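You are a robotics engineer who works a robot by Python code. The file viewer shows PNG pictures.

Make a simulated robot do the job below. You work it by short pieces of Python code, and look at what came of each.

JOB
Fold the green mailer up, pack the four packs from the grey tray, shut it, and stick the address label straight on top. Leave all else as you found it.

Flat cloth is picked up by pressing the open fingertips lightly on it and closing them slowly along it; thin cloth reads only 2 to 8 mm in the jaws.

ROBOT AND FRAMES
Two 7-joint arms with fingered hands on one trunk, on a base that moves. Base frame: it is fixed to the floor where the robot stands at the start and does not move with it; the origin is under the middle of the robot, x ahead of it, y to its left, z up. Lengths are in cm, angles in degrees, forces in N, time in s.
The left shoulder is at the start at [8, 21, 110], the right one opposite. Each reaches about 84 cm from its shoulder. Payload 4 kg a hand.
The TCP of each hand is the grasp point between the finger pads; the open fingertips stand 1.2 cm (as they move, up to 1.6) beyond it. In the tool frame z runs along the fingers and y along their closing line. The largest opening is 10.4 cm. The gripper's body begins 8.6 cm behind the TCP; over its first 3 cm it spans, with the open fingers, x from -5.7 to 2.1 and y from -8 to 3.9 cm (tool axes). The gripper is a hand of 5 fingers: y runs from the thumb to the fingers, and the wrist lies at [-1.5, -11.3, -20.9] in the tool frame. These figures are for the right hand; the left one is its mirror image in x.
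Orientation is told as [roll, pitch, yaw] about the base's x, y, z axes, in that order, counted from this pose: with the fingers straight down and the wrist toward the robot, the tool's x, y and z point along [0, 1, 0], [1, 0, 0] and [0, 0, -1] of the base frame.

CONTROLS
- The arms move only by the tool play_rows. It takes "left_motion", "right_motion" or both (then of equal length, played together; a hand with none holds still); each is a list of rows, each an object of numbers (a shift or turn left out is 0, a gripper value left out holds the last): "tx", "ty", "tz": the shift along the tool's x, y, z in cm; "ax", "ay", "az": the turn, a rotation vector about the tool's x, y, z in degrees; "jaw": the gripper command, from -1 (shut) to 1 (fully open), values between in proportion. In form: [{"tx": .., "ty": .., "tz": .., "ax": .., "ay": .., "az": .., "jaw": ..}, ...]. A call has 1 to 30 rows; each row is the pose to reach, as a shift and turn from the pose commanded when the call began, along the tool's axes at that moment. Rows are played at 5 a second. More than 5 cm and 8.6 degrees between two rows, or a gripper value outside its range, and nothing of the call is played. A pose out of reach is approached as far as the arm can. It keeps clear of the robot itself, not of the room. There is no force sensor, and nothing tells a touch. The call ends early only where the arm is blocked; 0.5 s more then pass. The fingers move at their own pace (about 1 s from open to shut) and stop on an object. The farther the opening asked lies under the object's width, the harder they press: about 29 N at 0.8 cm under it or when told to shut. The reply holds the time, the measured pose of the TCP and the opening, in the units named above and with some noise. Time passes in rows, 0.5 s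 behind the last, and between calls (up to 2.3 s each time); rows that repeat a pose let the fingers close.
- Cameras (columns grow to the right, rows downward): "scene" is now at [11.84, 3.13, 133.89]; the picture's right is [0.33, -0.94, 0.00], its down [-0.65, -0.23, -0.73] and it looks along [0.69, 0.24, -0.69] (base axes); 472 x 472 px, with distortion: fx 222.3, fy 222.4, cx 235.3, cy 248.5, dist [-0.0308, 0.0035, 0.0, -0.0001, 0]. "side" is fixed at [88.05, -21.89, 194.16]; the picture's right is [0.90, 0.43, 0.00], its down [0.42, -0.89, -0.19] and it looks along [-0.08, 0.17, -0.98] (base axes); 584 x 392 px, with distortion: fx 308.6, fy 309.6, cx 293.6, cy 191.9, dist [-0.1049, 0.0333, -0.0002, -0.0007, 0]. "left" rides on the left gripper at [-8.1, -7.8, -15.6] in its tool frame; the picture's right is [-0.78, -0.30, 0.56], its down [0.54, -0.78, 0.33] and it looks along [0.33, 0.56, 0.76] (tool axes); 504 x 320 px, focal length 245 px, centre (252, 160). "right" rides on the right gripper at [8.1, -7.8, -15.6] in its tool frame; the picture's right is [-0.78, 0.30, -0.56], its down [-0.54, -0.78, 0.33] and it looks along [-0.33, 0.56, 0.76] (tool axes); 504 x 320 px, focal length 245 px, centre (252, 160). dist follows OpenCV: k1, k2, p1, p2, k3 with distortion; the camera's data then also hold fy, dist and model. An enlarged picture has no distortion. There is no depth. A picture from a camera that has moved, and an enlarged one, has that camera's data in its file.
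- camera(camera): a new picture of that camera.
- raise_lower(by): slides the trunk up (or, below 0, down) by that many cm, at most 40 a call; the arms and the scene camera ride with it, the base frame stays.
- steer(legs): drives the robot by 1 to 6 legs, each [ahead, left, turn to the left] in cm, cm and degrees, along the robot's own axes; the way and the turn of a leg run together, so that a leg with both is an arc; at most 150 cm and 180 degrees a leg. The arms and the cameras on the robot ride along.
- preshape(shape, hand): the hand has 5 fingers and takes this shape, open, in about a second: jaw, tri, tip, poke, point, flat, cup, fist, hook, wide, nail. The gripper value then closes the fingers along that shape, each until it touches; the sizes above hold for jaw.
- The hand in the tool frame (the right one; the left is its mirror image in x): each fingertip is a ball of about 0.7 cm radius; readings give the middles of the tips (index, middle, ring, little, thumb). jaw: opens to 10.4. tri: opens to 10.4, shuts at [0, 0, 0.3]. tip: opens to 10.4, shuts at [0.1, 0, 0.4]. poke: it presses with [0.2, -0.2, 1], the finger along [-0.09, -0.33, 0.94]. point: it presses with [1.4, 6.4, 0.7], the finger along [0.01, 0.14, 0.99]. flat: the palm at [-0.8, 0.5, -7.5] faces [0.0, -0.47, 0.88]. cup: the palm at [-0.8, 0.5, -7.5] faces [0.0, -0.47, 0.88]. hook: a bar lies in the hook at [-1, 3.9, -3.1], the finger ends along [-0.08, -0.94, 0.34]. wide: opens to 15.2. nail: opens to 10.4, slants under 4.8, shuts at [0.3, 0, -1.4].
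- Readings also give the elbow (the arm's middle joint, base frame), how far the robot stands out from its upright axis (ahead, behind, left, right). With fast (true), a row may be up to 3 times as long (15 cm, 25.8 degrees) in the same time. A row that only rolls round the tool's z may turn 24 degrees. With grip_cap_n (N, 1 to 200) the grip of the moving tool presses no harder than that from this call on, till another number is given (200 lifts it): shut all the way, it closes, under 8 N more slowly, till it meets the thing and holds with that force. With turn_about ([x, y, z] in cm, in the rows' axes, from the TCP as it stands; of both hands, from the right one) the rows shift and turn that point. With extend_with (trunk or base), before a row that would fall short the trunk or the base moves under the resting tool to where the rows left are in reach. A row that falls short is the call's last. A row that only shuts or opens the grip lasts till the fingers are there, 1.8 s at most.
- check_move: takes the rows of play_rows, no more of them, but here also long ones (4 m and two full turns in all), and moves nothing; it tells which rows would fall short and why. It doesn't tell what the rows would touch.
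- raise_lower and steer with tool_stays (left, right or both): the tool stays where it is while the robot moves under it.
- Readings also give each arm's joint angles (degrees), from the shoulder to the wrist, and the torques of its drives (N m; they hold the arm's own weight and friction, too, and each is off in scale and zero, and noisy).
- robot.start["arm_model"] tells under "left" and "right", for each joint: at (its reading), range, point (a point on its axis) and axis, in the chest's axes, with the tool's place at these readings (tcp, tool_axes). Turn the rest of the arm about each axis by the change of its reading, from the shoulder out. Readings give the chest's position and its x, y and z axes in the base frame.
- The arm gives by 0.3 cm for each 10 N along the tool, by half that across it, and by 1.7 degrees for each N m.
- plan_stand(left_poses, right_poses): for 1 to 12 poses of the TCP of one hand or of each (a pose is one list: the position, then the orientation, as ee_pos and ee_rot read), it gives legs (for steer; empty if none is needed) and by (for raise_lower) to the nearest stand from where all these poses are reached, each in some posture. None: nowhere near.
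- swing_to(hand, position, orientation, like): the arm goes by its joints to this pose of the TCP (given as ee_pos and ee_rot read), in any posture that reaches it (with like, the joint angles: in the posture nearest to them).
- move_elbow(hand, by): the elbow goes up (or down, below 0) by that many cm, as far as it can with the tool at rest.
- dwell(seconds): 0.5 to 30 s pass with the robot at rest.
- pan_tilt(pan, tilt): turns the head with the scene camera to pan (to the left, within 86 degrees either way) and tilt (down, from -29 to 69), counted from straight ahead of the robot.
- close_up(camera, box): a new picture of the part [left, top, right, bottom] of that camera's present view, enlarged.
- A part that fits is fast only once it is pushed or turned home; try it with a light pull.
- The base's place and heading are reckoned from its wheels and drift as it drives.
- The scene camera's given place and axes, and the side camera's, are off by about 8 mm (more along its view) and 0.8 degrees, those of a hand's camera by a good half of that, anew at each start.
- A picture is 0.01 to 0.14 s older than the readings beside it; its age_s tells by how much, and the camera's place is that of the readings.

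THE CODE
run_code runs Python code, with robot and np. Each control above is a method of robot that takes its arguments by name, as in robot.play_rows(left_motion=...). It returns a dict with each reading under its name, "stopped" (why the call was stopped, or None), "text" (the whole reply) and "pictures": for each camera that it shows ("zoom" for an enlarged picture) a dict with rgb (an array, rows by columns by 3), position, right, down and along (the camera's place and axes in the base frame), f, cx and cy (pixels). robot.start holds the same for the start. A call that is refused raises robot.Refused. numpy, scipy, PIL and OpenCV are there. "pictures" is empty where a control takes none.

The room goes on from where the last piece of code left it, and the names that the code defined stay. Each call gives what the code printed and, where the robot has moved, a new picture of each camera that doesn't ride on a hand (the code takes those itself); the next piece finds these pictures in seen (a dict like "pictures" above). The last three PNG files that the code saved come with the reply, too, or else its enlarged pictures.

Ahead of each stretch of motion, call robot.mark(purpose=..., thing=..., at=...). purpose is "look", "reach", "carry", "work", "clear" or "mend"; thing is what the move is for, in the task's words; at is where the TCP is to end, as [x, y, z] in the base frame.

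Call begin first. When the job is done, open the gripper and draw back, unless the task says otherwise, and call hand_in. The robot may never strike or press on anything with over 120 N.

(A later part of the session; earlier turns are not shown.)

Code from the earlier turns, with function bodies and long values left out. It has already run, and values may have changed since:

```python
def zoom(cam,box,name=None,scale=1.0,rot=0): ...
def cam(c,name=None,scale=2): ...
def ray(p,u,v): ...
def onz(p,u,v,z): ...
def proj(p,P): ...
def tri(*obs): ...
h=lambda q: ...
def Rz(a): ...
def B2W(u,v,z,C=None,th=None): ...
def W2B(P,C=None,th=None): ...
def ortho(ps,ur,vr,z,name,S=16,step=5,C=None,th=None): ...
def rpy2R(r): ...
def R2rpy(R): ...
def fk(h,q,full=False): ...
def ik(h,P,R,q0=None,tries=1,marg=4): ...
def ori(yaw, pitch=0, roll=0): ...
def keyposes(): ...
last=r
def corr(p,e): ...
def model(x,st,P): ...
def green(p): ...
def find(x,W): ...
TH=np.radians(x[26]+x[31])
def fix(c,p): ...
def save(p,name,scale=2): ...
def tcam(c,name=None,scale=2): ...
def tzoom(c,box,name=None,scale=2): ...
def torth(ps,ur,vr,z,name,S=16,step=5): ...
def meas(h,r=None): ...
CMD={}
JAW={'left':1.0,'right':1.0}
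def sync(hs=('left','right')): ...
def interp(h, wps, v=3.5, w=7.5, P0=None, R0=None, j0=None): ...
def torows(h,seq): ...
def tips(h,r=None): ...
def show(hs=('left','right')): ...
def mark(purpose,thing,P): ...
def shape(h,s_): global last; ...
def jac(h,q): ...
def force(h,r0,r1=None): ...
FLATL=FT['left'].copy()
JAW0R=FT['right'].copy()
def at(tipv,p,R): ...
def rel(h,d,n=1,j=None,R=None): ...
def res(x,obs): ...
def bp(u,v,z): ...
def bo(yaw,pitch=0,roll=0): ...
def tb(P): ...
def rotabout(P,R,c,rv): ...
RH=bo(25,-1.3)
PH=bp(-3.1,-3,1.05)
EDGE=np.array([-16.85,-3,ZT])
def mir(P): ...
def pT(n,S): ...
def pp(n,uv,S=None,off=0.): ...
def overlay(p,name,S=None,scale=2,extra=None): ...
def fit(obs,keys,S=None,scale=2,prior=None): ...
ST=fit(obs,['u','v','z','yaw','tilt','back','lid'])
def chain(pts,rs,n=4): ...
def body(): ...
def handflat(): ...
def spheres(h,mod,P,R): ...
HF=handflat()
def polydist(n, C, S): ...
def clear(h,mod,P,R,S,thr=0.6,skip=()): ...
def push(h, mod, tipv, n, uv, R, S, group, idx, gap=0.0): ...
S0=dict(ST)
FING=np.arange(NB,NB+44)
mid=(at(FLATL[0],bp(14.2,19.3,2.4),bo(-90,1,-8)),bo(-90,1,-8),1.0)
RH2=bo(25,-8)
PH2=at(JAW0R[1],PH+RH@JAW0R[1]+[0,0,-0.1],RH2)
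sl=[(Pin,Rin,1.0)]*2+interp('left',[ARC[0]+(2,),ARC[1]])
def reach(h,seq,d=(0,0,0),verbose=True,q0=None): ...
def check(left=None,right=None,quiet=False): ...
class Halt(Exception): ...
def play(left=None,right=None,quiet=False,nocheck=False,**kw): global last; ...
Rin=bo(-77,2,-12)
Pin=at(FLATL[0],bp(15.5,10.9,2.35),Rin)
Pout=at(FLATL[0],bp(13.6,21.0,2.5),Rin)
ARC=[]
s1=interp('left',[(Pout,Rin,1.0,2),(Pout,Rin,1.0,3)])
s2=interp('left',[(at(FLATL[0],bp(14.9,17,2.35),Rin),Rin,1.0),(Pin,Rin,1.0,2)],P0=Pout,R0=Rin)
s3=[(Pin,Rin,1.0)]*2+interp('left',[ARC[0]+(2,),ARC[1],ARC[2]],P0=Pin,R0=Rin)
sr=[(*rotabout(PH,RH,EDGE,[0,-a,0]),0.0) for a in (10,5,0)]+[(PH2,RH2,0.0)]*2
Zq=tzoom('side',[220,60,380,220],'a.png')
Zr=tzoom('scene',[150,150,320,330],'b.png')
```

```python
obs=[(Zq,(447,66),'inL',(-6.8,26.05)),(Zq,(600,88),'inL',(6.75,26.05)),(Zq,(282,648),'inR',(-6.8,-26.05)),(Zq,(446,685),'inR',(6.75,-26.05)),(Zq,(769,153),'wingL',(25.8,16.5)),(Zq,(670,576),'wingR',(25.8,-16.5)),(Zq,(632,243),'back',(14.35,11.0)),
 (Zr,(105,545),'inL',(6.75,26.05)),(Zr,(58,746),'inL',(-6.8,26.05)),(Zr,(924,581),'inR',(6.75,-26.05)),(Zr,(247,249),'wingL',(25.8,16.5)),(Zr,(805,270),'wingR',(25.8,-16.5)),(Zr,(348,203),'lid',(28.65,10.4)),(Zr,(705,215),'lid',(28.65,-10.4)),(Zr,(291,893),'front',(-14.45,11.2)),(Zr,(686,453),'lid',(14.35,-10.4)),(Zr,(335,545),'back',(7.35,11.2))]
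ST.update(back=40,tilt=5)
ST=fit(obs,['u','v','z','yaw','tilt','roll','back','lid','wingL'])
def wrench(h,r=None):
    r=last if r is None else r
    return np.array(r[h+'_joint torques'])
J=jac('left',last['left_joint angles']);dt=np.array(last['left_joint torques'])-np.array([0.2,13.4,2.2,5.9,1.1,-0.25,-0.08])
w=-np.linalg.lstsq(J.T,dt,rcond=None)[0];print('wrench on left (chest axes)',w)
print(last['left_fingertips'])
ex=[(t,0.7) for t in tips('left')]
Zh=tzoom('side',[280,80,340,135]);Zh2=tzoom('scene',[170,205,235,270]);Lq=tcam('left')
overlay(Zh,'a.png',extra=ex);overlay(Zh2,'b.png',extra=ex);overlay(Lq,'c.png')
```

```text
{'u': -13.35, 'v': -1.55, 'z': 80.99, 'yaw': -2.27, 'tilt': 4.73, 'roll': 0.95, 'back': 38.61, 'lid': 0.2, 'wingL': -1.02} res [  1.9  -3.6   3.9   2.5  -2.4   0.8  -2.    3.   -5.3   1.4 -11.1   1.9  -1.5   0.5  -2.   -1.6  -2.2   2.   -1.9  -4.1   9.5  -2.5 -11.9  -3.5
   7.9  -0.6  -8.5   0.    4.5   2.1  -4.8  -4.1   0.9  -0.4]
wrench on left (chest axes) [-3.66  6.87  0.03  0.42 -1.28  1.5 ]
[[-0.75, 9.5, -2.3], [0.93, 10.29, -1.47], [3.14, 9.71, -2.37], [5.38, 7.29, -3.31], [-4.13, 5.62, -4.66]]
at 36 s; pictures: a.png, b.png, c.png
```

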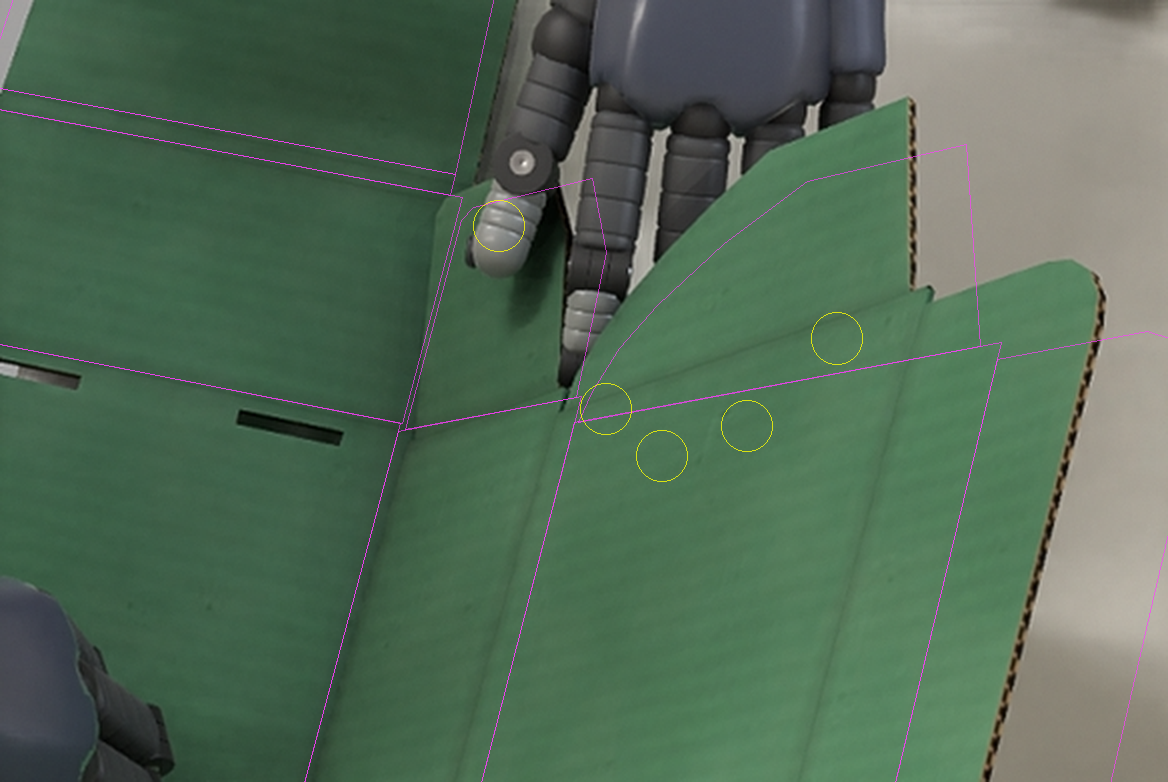

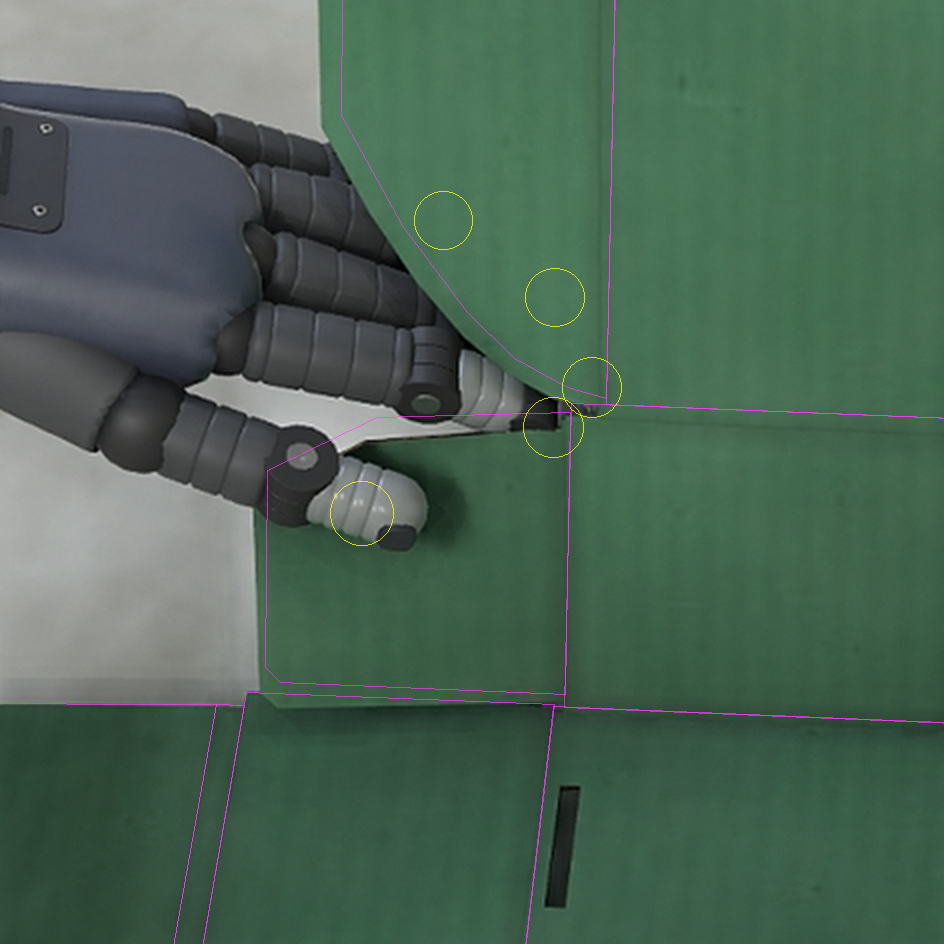

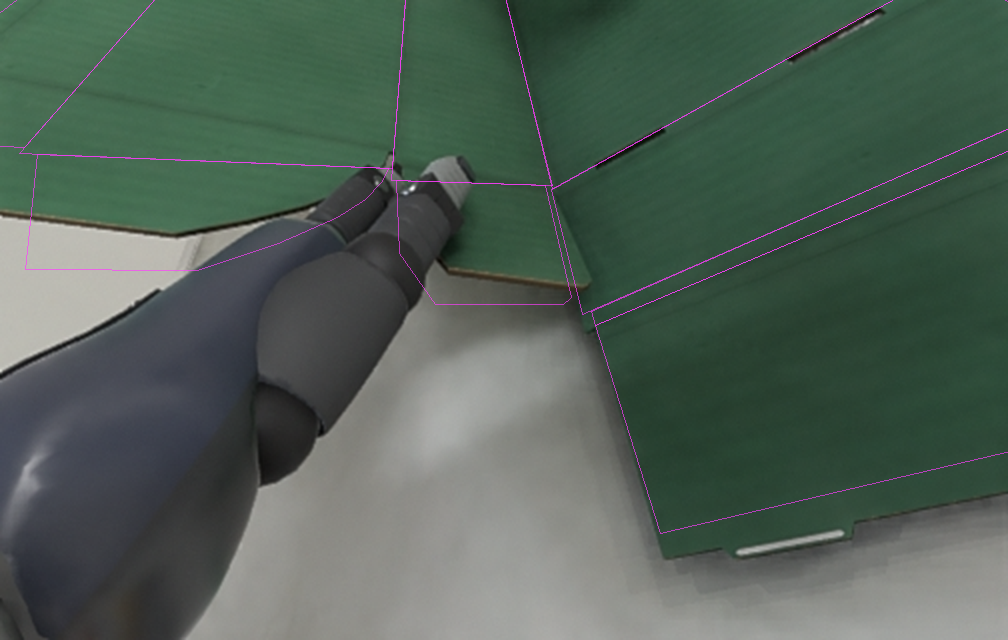

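```python
S1_=dict(ST);S1_.update(back=33,tilt=2,roll=0,z=80.4,yaw=0,v=-1.2,wingL=0,lid=0)
R=bo(-86,12)
P=push('left',HF,FLATL[0],'lid',(18.0,11.5),R,S1_,['back','lid','beL','wingL'],FING)
print(tb(P+R@FLATL[0]),clear('left',HF,P,R,S1_),clear('left',HF,P,R,ST))
sl=interp('left',[rel('left',(0.6,1.8,-0.3),1),(P,R,1.0,2)])
for a,b,_ in sl: print(tb(a+b@FLATL[0]),clear('left',HF,a,b,dict(ST,back=40)))
print(check(left=sl));reach('left',sl)
```

```text
[17.84 10.39  4.77] {'wingL': (-0.0, 31)} {'beL': (0.45, 80)}
[14.16 11.57  4.21] {'beL': (0.2, 31)}
[16.   10.98  4.49] {'beL': (-0.32, 80)}
[17.84 10.39  4.77] {'beL': (0.51, 80)}
True
left max err 0.02 qmin [  14.   53.  -28.    5.   67.  -86. -109.] qmax [ 22.  65. -21.  32.  70. -81. -97.]
at 36 s; pictures: scene, side
```

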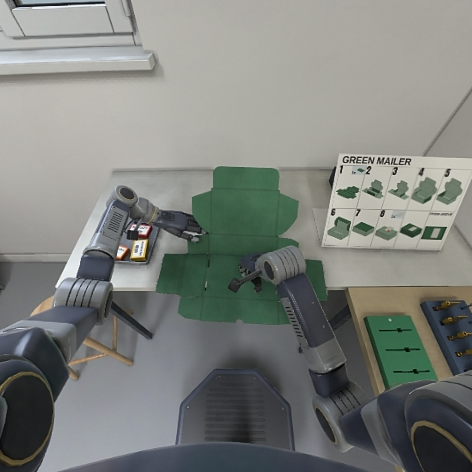

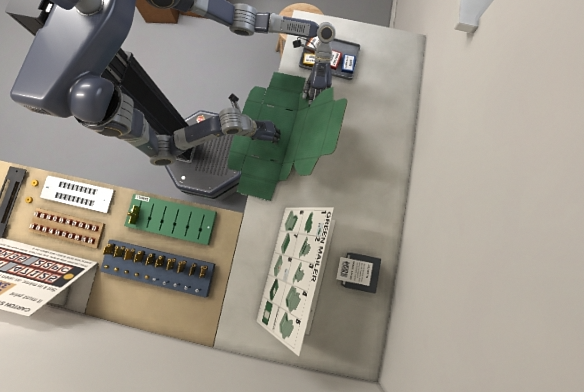

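```python
S1_=dict(ST);S1_.update(back=43,tilt=1,roll=0,z=80.3,yaw=0,v=-1.2,wingL=0,lid=0)
R=bo(-82,8)
P=push('left',HF,FLATL[0],'lid',(18.0,11.5),R,S1_,['back','lid','beL','wingL'],FING)
print(tb(P+R@FLATL[0]),clear('left',HF,P,R,S1_),clear('left',HF,P,R,ST))
sl=interp('left',[rel('left',(0.2,2.2,0.0),1),(P,R,1.0,2)])
for a,b,_ in sl: print(tb(a+b@FLATL[0]),clear('left',HF,a,b,dict(ST,back=40)))
reach('left',sl)
mark('mend','back wall of the green mailer',P)
play(left=sl);show(['right'])
def views3(bs=[220,40,390,210],bc=[150,130,330,330]):
    global Zq,Zr
    Zq=tzoom('side',bs,'a.png');Zr=tzoom('scene',bc,'b.png')
views3();Lq=tcam('left','c.png')
```

```text
[17.31 10.41  5.75] {'wingL': (-0.01, 30)} {}
[13.78 11.99  4.51] {'beL': (-0.19, 32)}
[15.55 11.19  5.13] {}
[17.31 10.41  5.75] {}
left max err 0.00 qmin [ 20.  52. -28.  31.  66. -87. -96.] qmax [ 23.  55. -25.  35.  67. -83. -92.]
left pos [ 2.8  19.38 82.34] err [-0.07  0.13 -0.28] rerr [ 0.28  0.15 -0.01] w 0.02 
   q [ 20.7  54.  -27.1  32.9  66.8 -82.7 -91.1] tq [ 0.03 15.9   3.1   6.8   1.98  0.15  0.11]
right pos [-15.8   -3.93  82.28] err [ 0.52 -0.14  0.65] rerr [-0.02 -1.7  -0.4 ] w 5.45 
   q [-13.5   6.6  -9.8 104.    2.4 -79.9  -3.8] tq [-1.36  0.29 -1.18  1.04  0.88 -1.29 -0.02]
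at 37 s; pictures: scene, side, a.png, b.png, c.png
```

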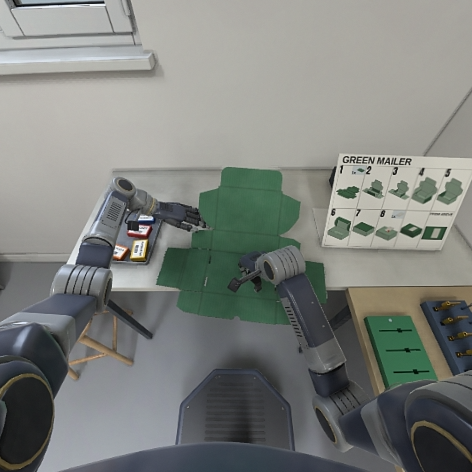

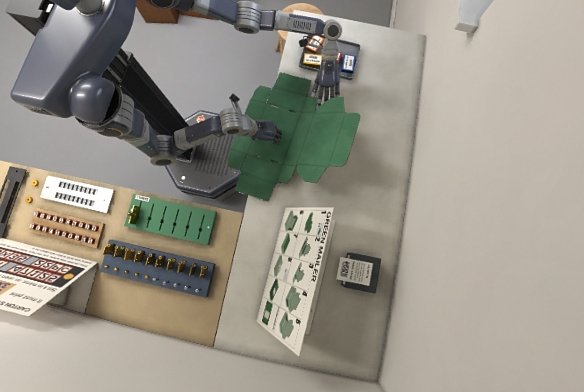

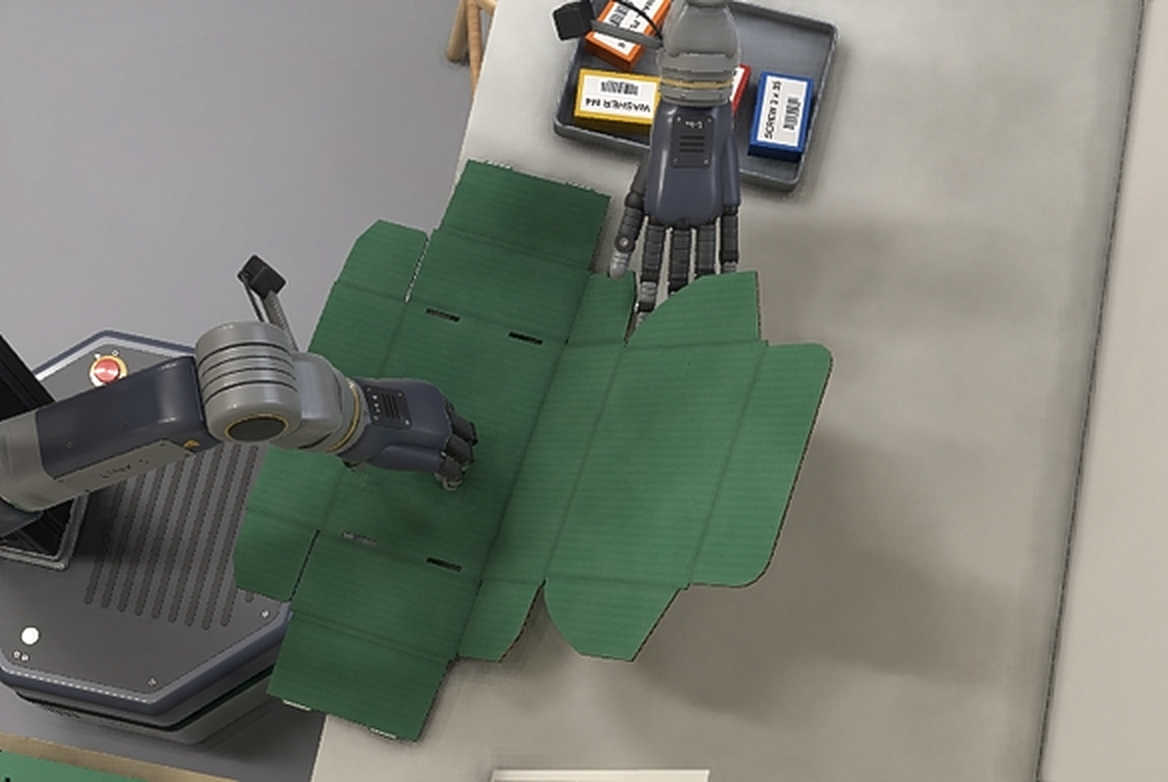

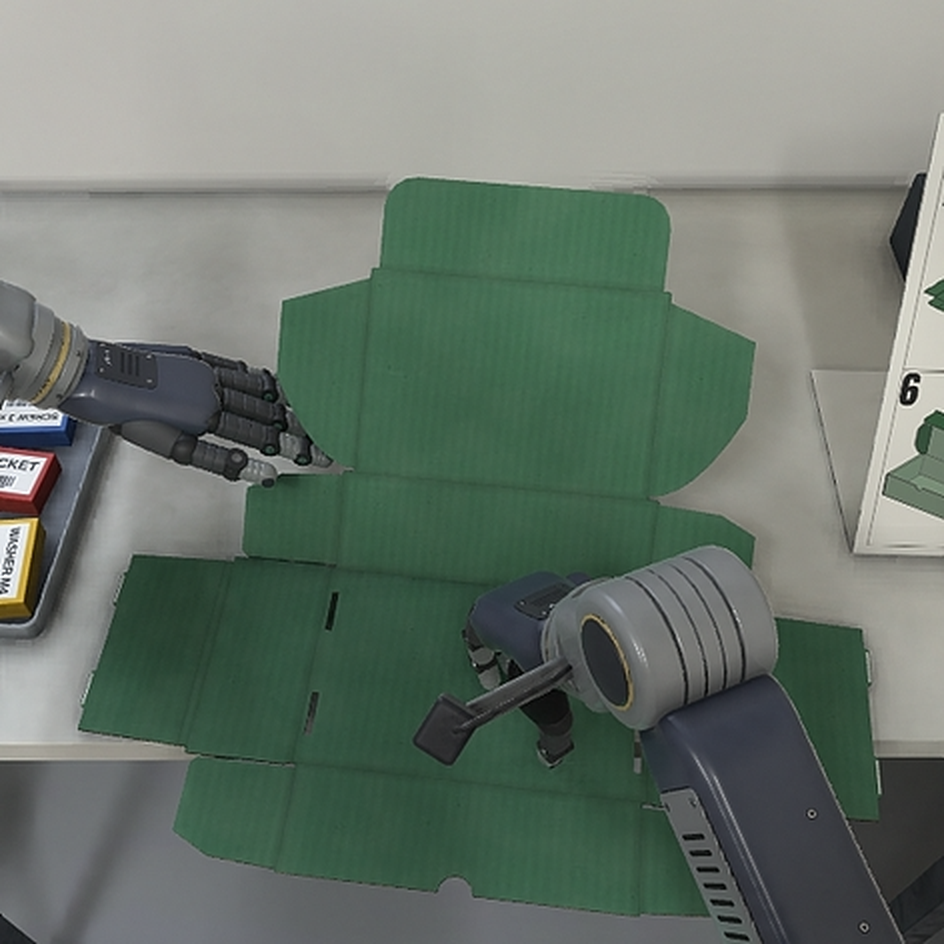

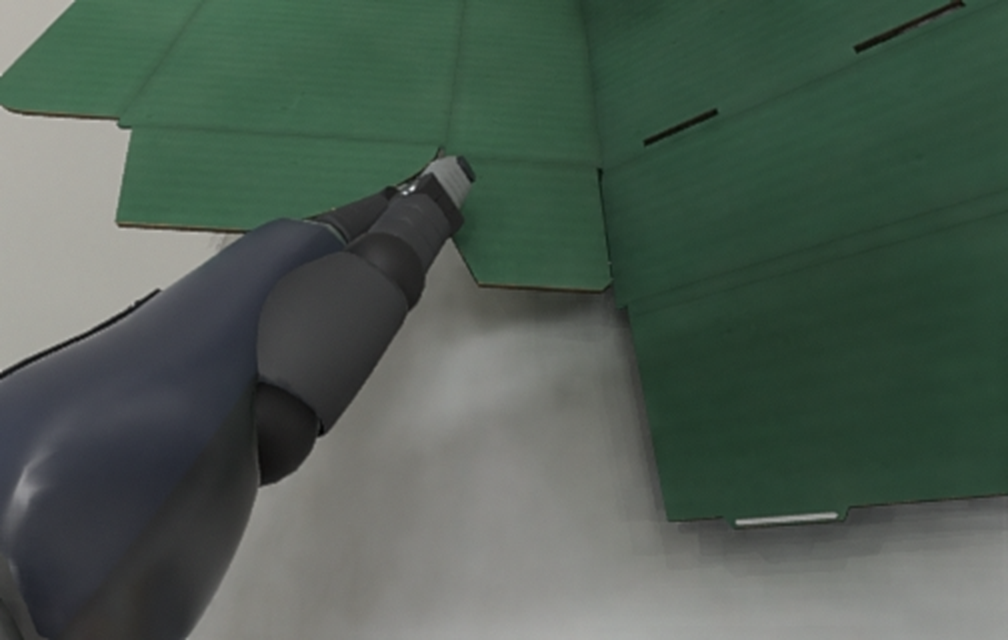

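```python
obs=[(Zq,(469,160),'inL',(-6.8,26.05)),(Zq,(610,198),'inL',(6.75,26.05)),(Zq,(267,693),'inR',(-6.8,-26.05)),(Zq,(416,742),'inR',(6.75,-26.05)),(Zq,(757,272),'wingL',(25.8,16.5)),(Zq,(633,661),'wingR',(25.8,-16.5)),(Zq,(627,346),'lid',(14.35,10.4)),(Zq,(764,341),'lid',(28.65,10.4)),(Zq,(689,590),'lid',(28.65,-10.4)),
 (Zr,(133,555),'inL',(6.75,26.05)),(Zr,(79,729),'inL',(-6.8,26.05)),(Zr,(862,629),'inR',(6.75,-26.05)),(Zr,(877,821),'inR',(-6.8,-26.05)),(Zr,(283,301),'wingL',(25.8,16.5)),(Zr,(755,344),'wingR',(25.8,-16.5)),(Zr,(372,269),'lid',(28.65,10.4)),(Zr,(671,293),'lid',(28.65,-10.4)),(Zr,(274,870),'front',(-14.45,11.2)),(Zr,(650,499),'lid',(14.35,-10.4)),(Zr,(353,470),'lid',(14.35,10.4)),(Zr,(336,565),'back',(7.5,11.2)),
 (Lq,(667,520),'inL',(6.75,26.05)),(Lq,(118,225),'wingL',(25.8,16.5)),(Lq,(479,286),'beL',(12.55,18.1)),(Lq,(119,126),'lid',(28.65,10.4))]
ST=fit(obs,['u','v','z','yaw','tilt','roll','back','lid','wingL','wingR','beL','sideL','sideR'])
ex=[(t,0.7) for t in np.r_[tips('left'),tips('right')]]
overlay(Zq,'a.png',extra=ex);overlay(Zr,'b.png',extra=ex);overlay(Lq,'c.png')
print(tips('right'),tips('left'))
```

```text
{'u': -12.39, 'v': -1.38, 'z': 80.96, 'yaw': -6.64, 'tilt': 4.43, 'roll': 1.18, 'back': 34.21, 'lid': 1.4, 'wingL': 4.22, 'wingR': -2.03, 'beL': -1.53, 'sideL': -3.59, 'sideR': 0.26} res [-0.7  1.2 -0.4 -0.1  0.1 -2.2  0.7 -3.  -1.8 -3.2 -0.6 -1.1 -3.5  1.4  1.9 -2.4 -3.8 -2.9  1.1  2.2  0.4  1.8 -3.6 -0.8 -1.5 -2.5 -0.7 -2.6 -2.6
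 -0.5  0.4 -2.8 -1.4  0.2 -1.5 -0.5 -4.7 -0.   0.9 -0.6 -2.  -1.8 -1.5 -6.4  4.8 -1.7 -6.1  0.2  4.  -0.1]
[[-13.1   -1.93  81.51]
 [-11.97  -3.35  81.48]
 [-11.68  -4.92  81.86]
 [-10.65  -6.04  83.2 ]
 [-18.82  -5.57  82.44]] [[ 2.91 10.23 85.73]
 [ 5.5   9.71 85.17]
 [ 7.55 10.79 85.98]
 [ 9.47 13.58 86.68]
 [-0.38 13.78 87.72]]
at 37 s; pictures: a.png, b.png, c.png
```

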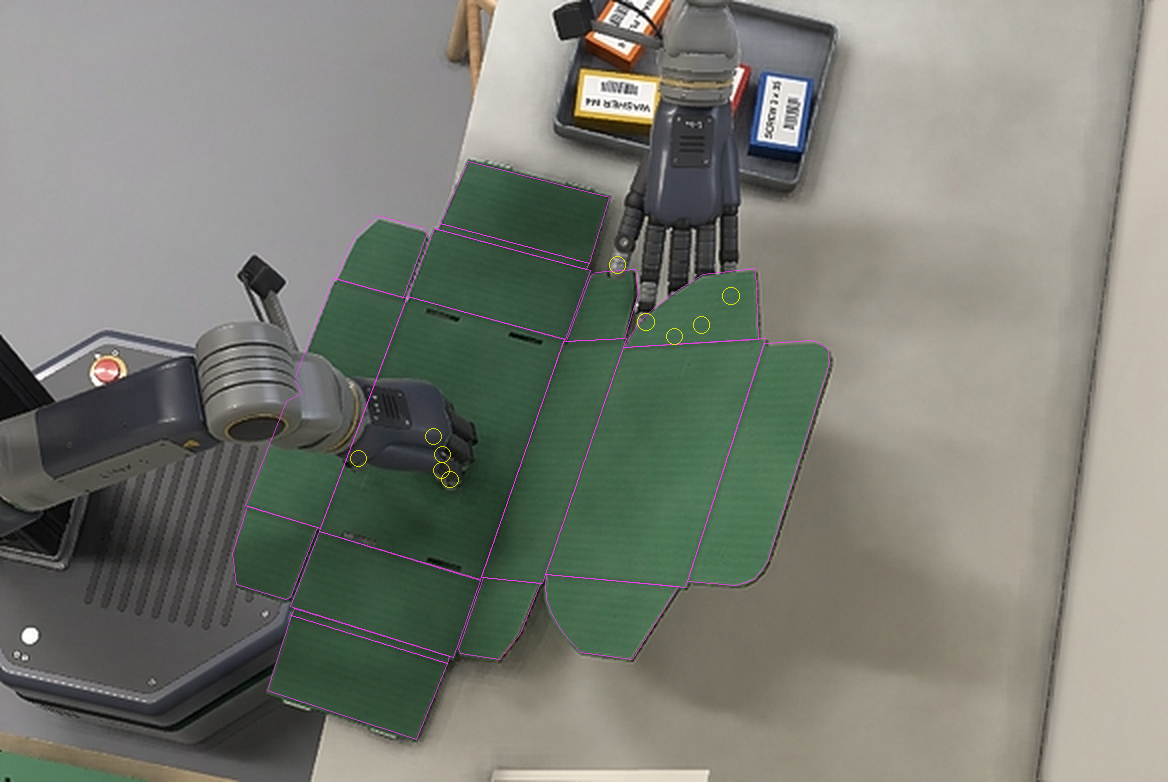

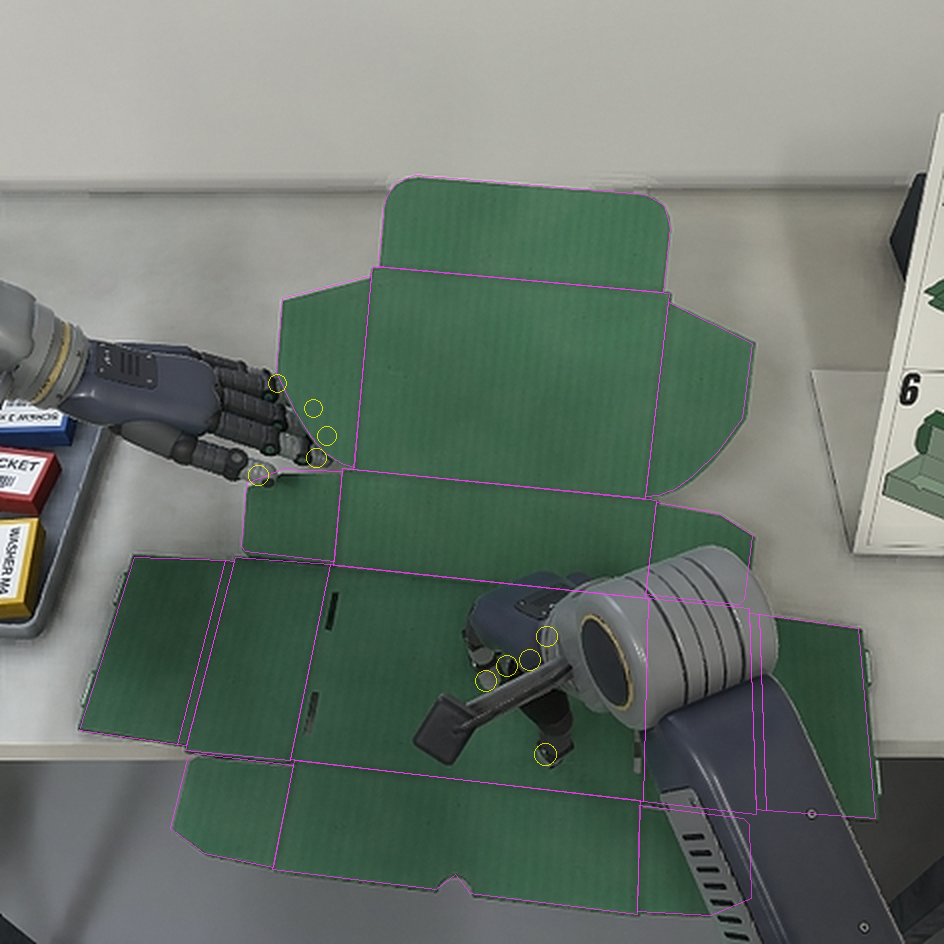

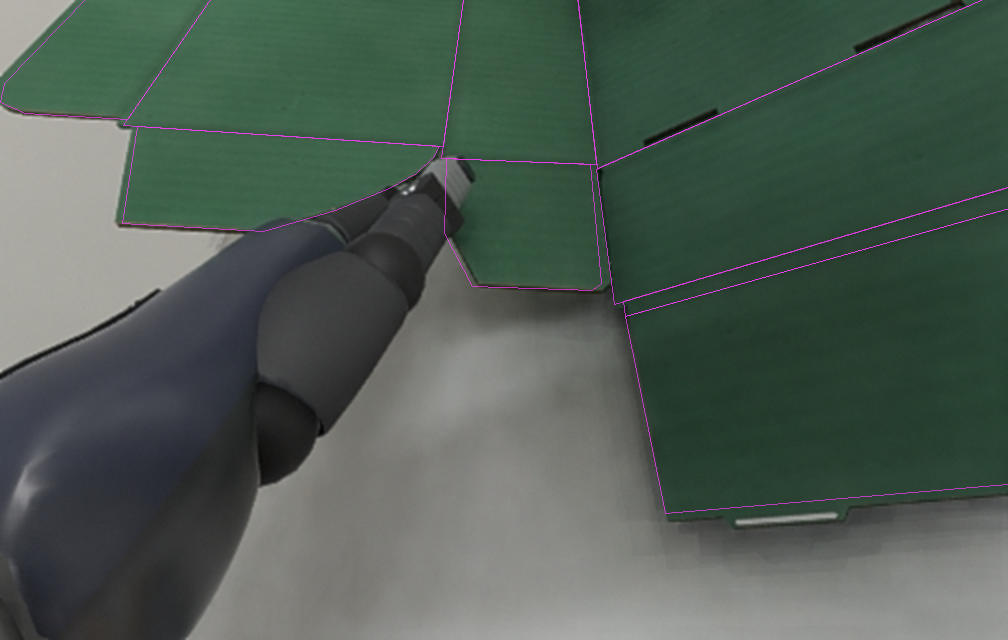

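```python
def inpanel(n,P,S=None):
    R,t=pT(n,ST if S is None else S);return (np.array(P)-t)@R
print('index in lid coords',inpanel('lid',CMD['left'][0]+CMD['left'][1]@FLATL[0]))
def so(S,yaw,pitch=0,roll=0): return ori(S['yaw']+yaw,pitch,roll)
ARC=[]
for th,tl,yaw,uv in [(47,4,-77,(17.3,12.2)),(58,3.5,-82,(17.4,11.6)),(69,3,-87,(17.5,11.0)),(80,2,-92,(17.5,10.5))]:
    S=dict(ST,back=th,tilt=tl,roll=0.5,z=80.25+tl*0.12,wingL=4,lid=2,beL=0,sideL=0);R=so(S,yaw,8)
    P=push('left',HF,FLATL[0],'lid',uv,R,S,['back','lid','beL','wingL'],FING);ARC.append((P,R,1.0));print(th,P+R@FLATL[0],clear('left',HF,P,R,S))
sl=interp('left',ARC);reach('left',sl)
mark('work','back wall of the green mailer',sl[-1][0])
play(left=sl);show(['right'])
views3();Lq=tcam('left','c.png')
```

```text
index in lid coords [15.45 13.5  -1.09]
47 [ 3.79  8.97 88.11] {'wingL': (-0.0, 32)}
58 [ 2.38  8.51 89.36] {'wingL': (0.01, 31)}
69 [ 0.38  8.13 90.43] {'lid': (0.58, 36), 'wingL': (-0.01, 30)}
80 [-1.79  7.87 90.82] {'lid': (0.01, 36), 'wingL': (0.0, 36)}
left max err 0.00 qmin [ 16.  60. -26.  25.  66. -97. -99.] qmax [ 17.  61. -25.  30.  67. -85. -94.]
left pos [ 0.69 16.77 87.29] err [ 0.06  0.27 -0.09] rerr [ 0.   -0.    0.74] w 0.02 
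   q [ 16.8  60.  -28.   31.3  68.5 -96.  -98.4] tq [-2.7  15.11  2.93  6.46  2.47 -1.1  -0.15]
right pos [-15.99  -3.78  82.62] err [0.34 0.01 0.99] rerr [ 0.07 -1.87  0.  ] w 4.84 
   q [-13.5   6.6  -9.9 104.5   2.5 -80.2  -3.8] tq [-0.2  -0.44 -0.37 -1.54  0.16 -0.61 -0.01]
at 39 s; pictures: scene, side, a.png, b.png, c.png
```

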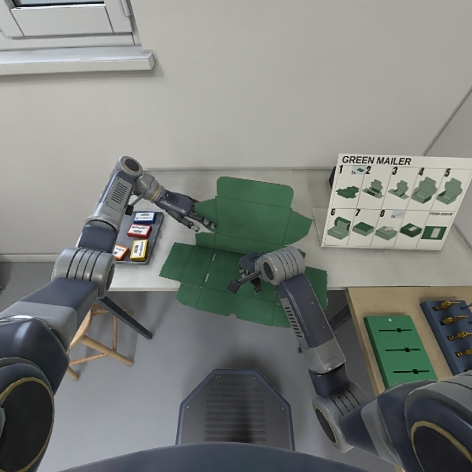

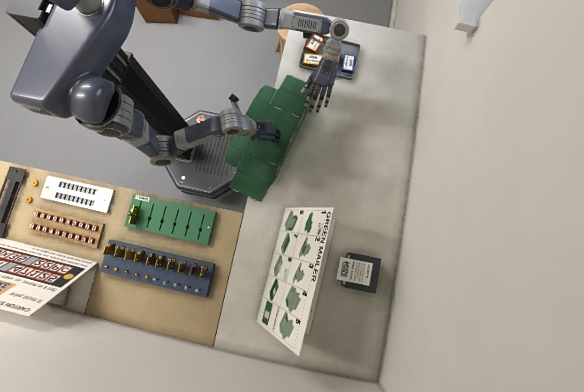

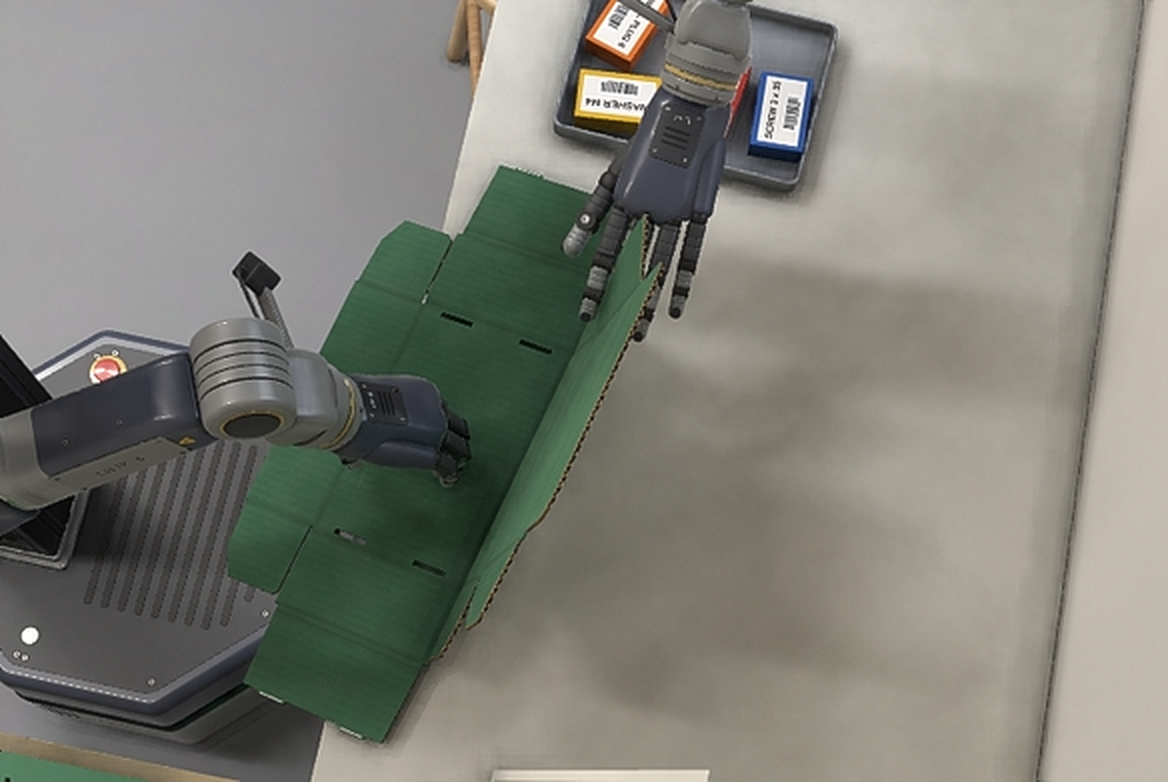

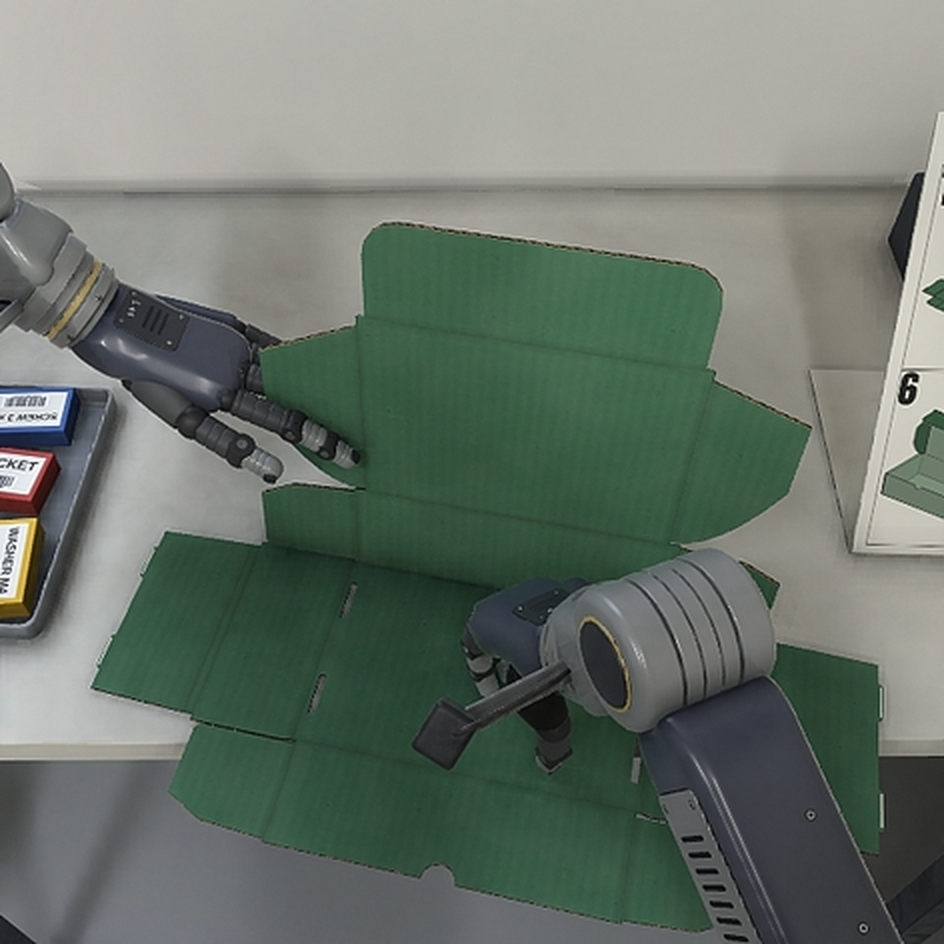

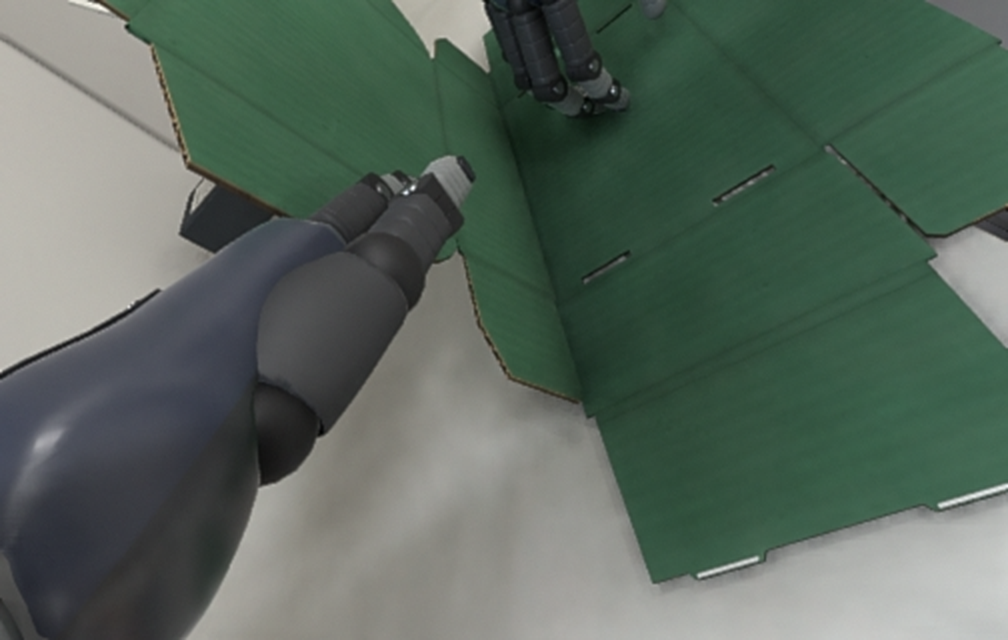

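```python
P0_,R0_=CMD['left'];ti=P0_+R0_@FLATL[0]
Ra=ori(-95,8);Rb=ori(-80,4)
sl=interp('left',[(at(FLATL[0],ti+[0.8,3.3,-0.3],Ra),Ra,1.0,2),(at(FLATL[0],ti+[1.3,6.5,-0.3],ori(-89,7)),ori(-89,7),1.0,2),(at(FLATL[0],ti+[0.5,13,0.5],Rb),Rb,1.0,2)])
reach('left',sl)
mark('clear','back wall of the green mailer',sl[-1][0])
play(left=sl);show(['right'])
views3();Lq=tcam('left','c.png')
```

```text
left max err 0.00 qmin [  18.   54.  -27.   29.   59. -100. -100.] qmax [ 33.  61. -22.  47.  68. -96. -90.]
left pos [-1.96 30.05 88.62] err [-0.16  0.01  0.11] rerr [-0.27  0.36  0.07] w 9.6 
   q [ 35.6  53.9 -28.3  47.7  64.5 -98.8 -88.2] tq [-0.11 14.2   2.67  5.21  0.94 -0.09 -0.04]
right pos [-16.15  -3.74  81.91] err [0.18 0.05 0.28] rerr [ 0.02 -0.89  0.15] w 5.24 
   q [-13.5   6.7  -9.8 103.5   2.9 -80.2  -4. ] tq [ 0.31  2.93  0.22  3.46  0.17 -0.64 -0.16]
at 41 s; pictures: scene, side, a.png, b.png, c.png
```

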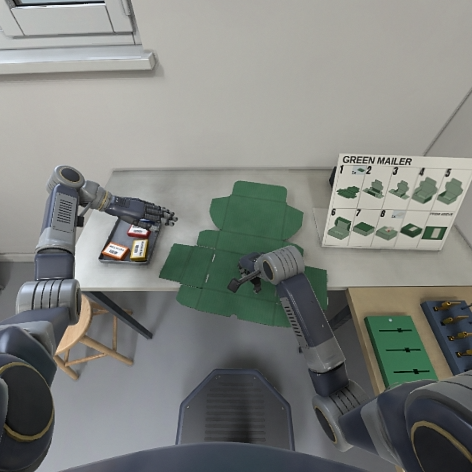

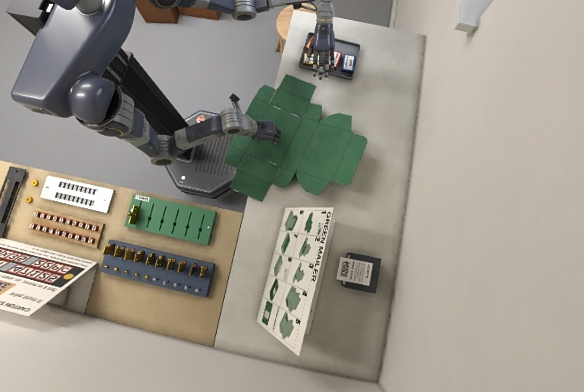

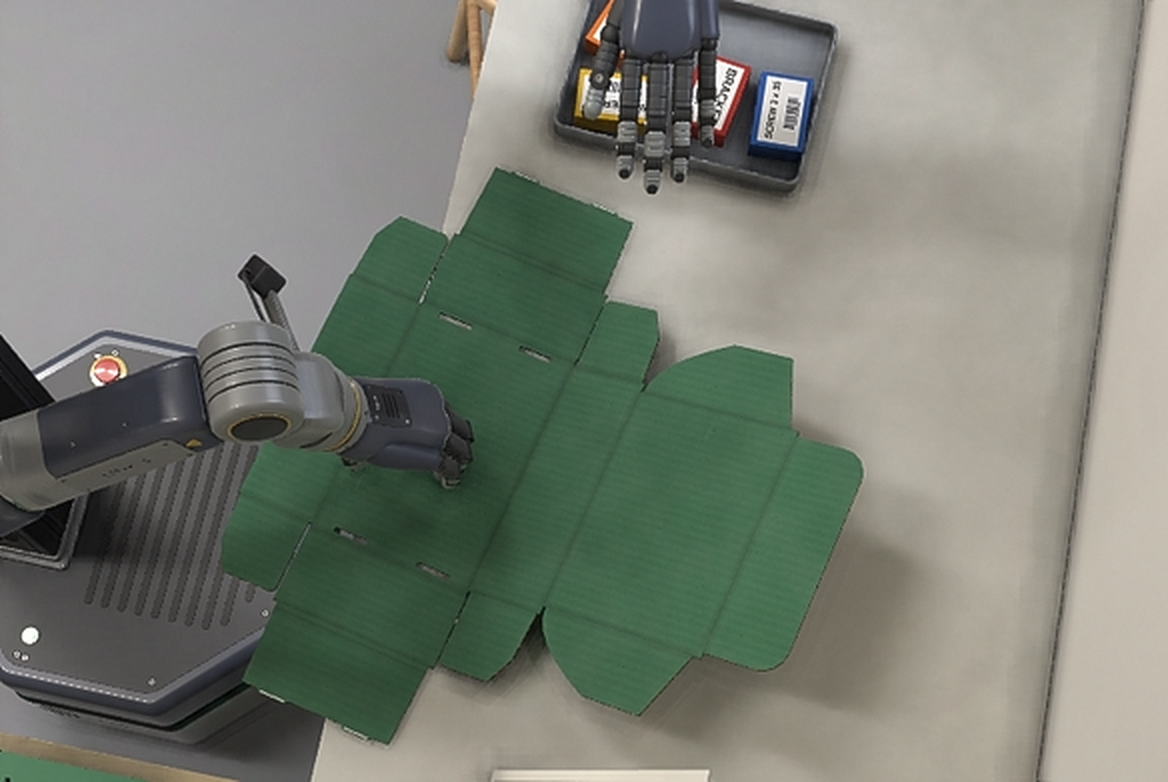

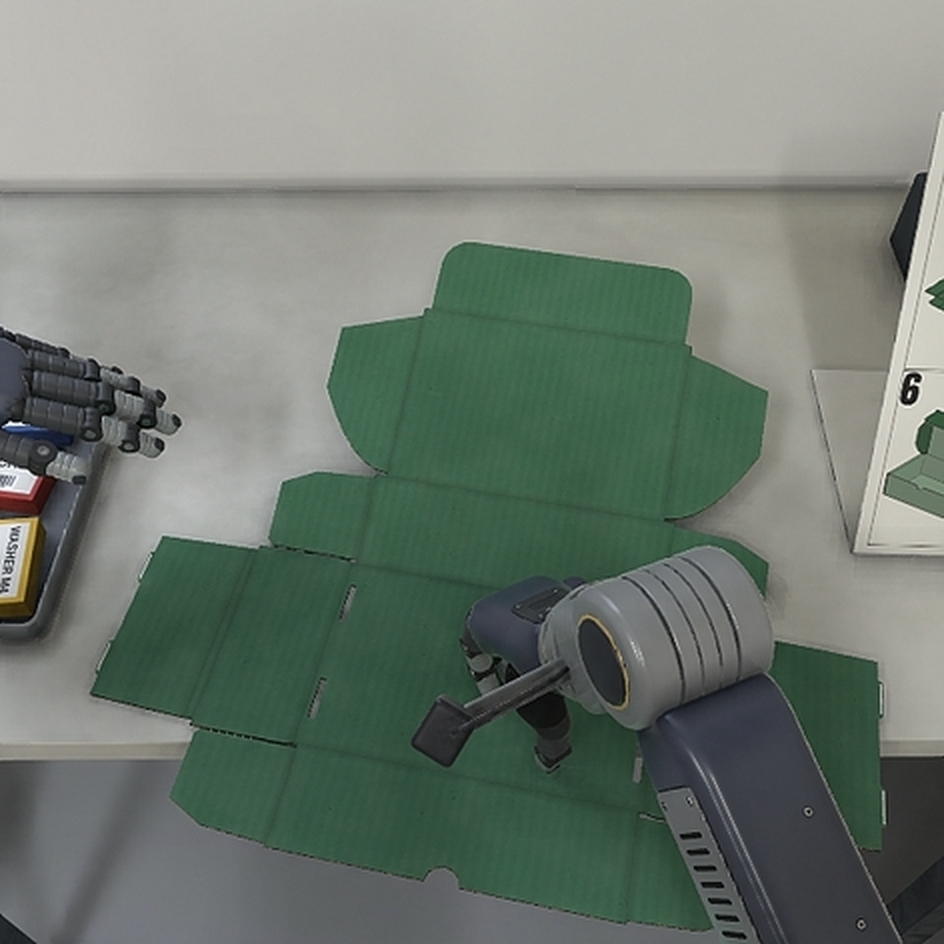

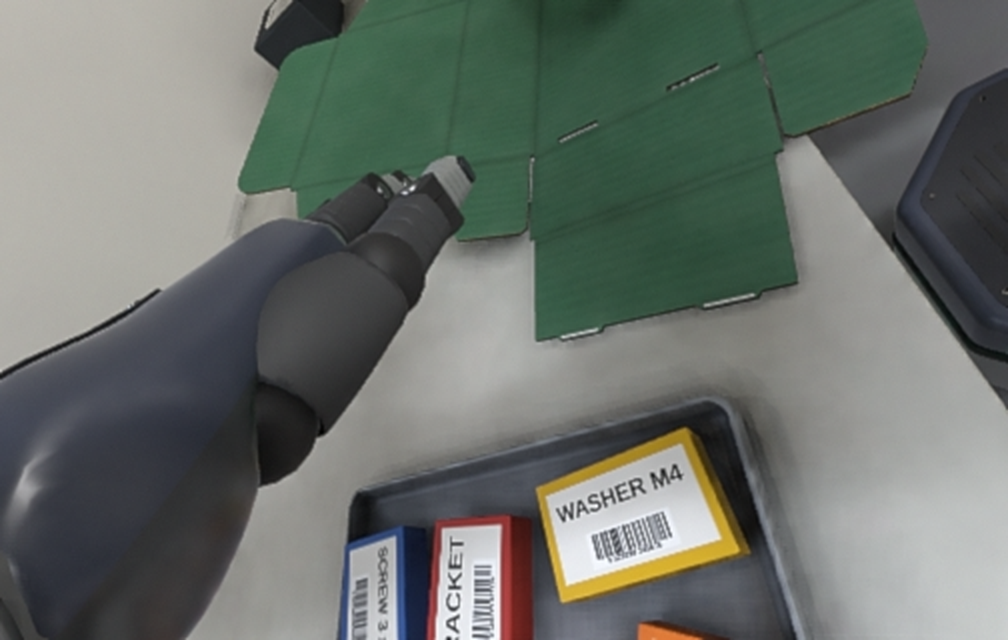

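```python
obs=[(Zq,(497,168),'inL',(-6.8,26.05)),(Zq,(633,224),'inL',(6.75,26.05)),(Zq,(243,679),'inR',(-6.8,-26.05)),(Zq,(388,745),'inR',(6.75,-26.05)),(Zq,(793,359),'wingL',(25.8,16.5)),(Zq,(640,716),'wingR',(25.8,-16.5)),(Zq,(644,389),'lid',(14.35,10.4)),(Zq,(799,434),'lid',(28.65,10.4)),(Zq,(701,659),'lid',(28.65,-10.4)),
 (Zr,(163,537),'inL',(6.75,26.05)),(Zr,(90,694),'inL',(-6.8,26.05)),(Zr,(878,662),'inR',(6.75,-26.05)),(Zr,(881,850),'inR',(-6.8,-26.05)),(Zr,(343,328),'wingL',(25.8,16.5)),(Zr,(767,392),'wingR',(25.8,-16.5)),(Zr,(425,309),'lid',(28.65,10.4)),(Zr,(691,347),'lid',(28.65,-10.4)),(Zr,(265,847),'front',(-14.45,11.2)),(Zr,(666,519),'lid',(14.35,-10.4)),(Zr,(387,475),'lid',(14.35,10.4)),
 (Lq,(537,341),'inL',(6.75,26.05)),(Lq,(797,283),'inL',(-6.8,26.05))]
ST.update(sideL=0,sideR=0,beL=0,wingL=0,wingR=0)
ST=fit(obs,['u','v','z','yaw','tilt','roll','back','lid'])
overlay(Zr,'b.png')
```

```text
{'u': -12.24, 'v': -1.92, 'z': 80.35, 'yaw': -11.93, 'tilt': 1.39, 'roll': -0.51, 'back': 18.54, 'lid': -2.64} res [ -1.6   2.1  -0.9  -0.9  -0.5   0.2  -0.4  -2.3  -1.6   1.4  -2.2  -2.9  -4.2   1.1  -2.4  -2.7  -1.   -3.1  -0.1  -0.4   2.    2.4  -1.7  -3.1
  -2.   -0.6  -1.1   4.   -1.5  -0.2  -0.8   2.1  -2.4   0.3   0.6   1.2  -2.9   1.   -1.4   0.9  -3.5  -4.5 -10.2  -2.3]
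at 41 s; pictures: b.png
```

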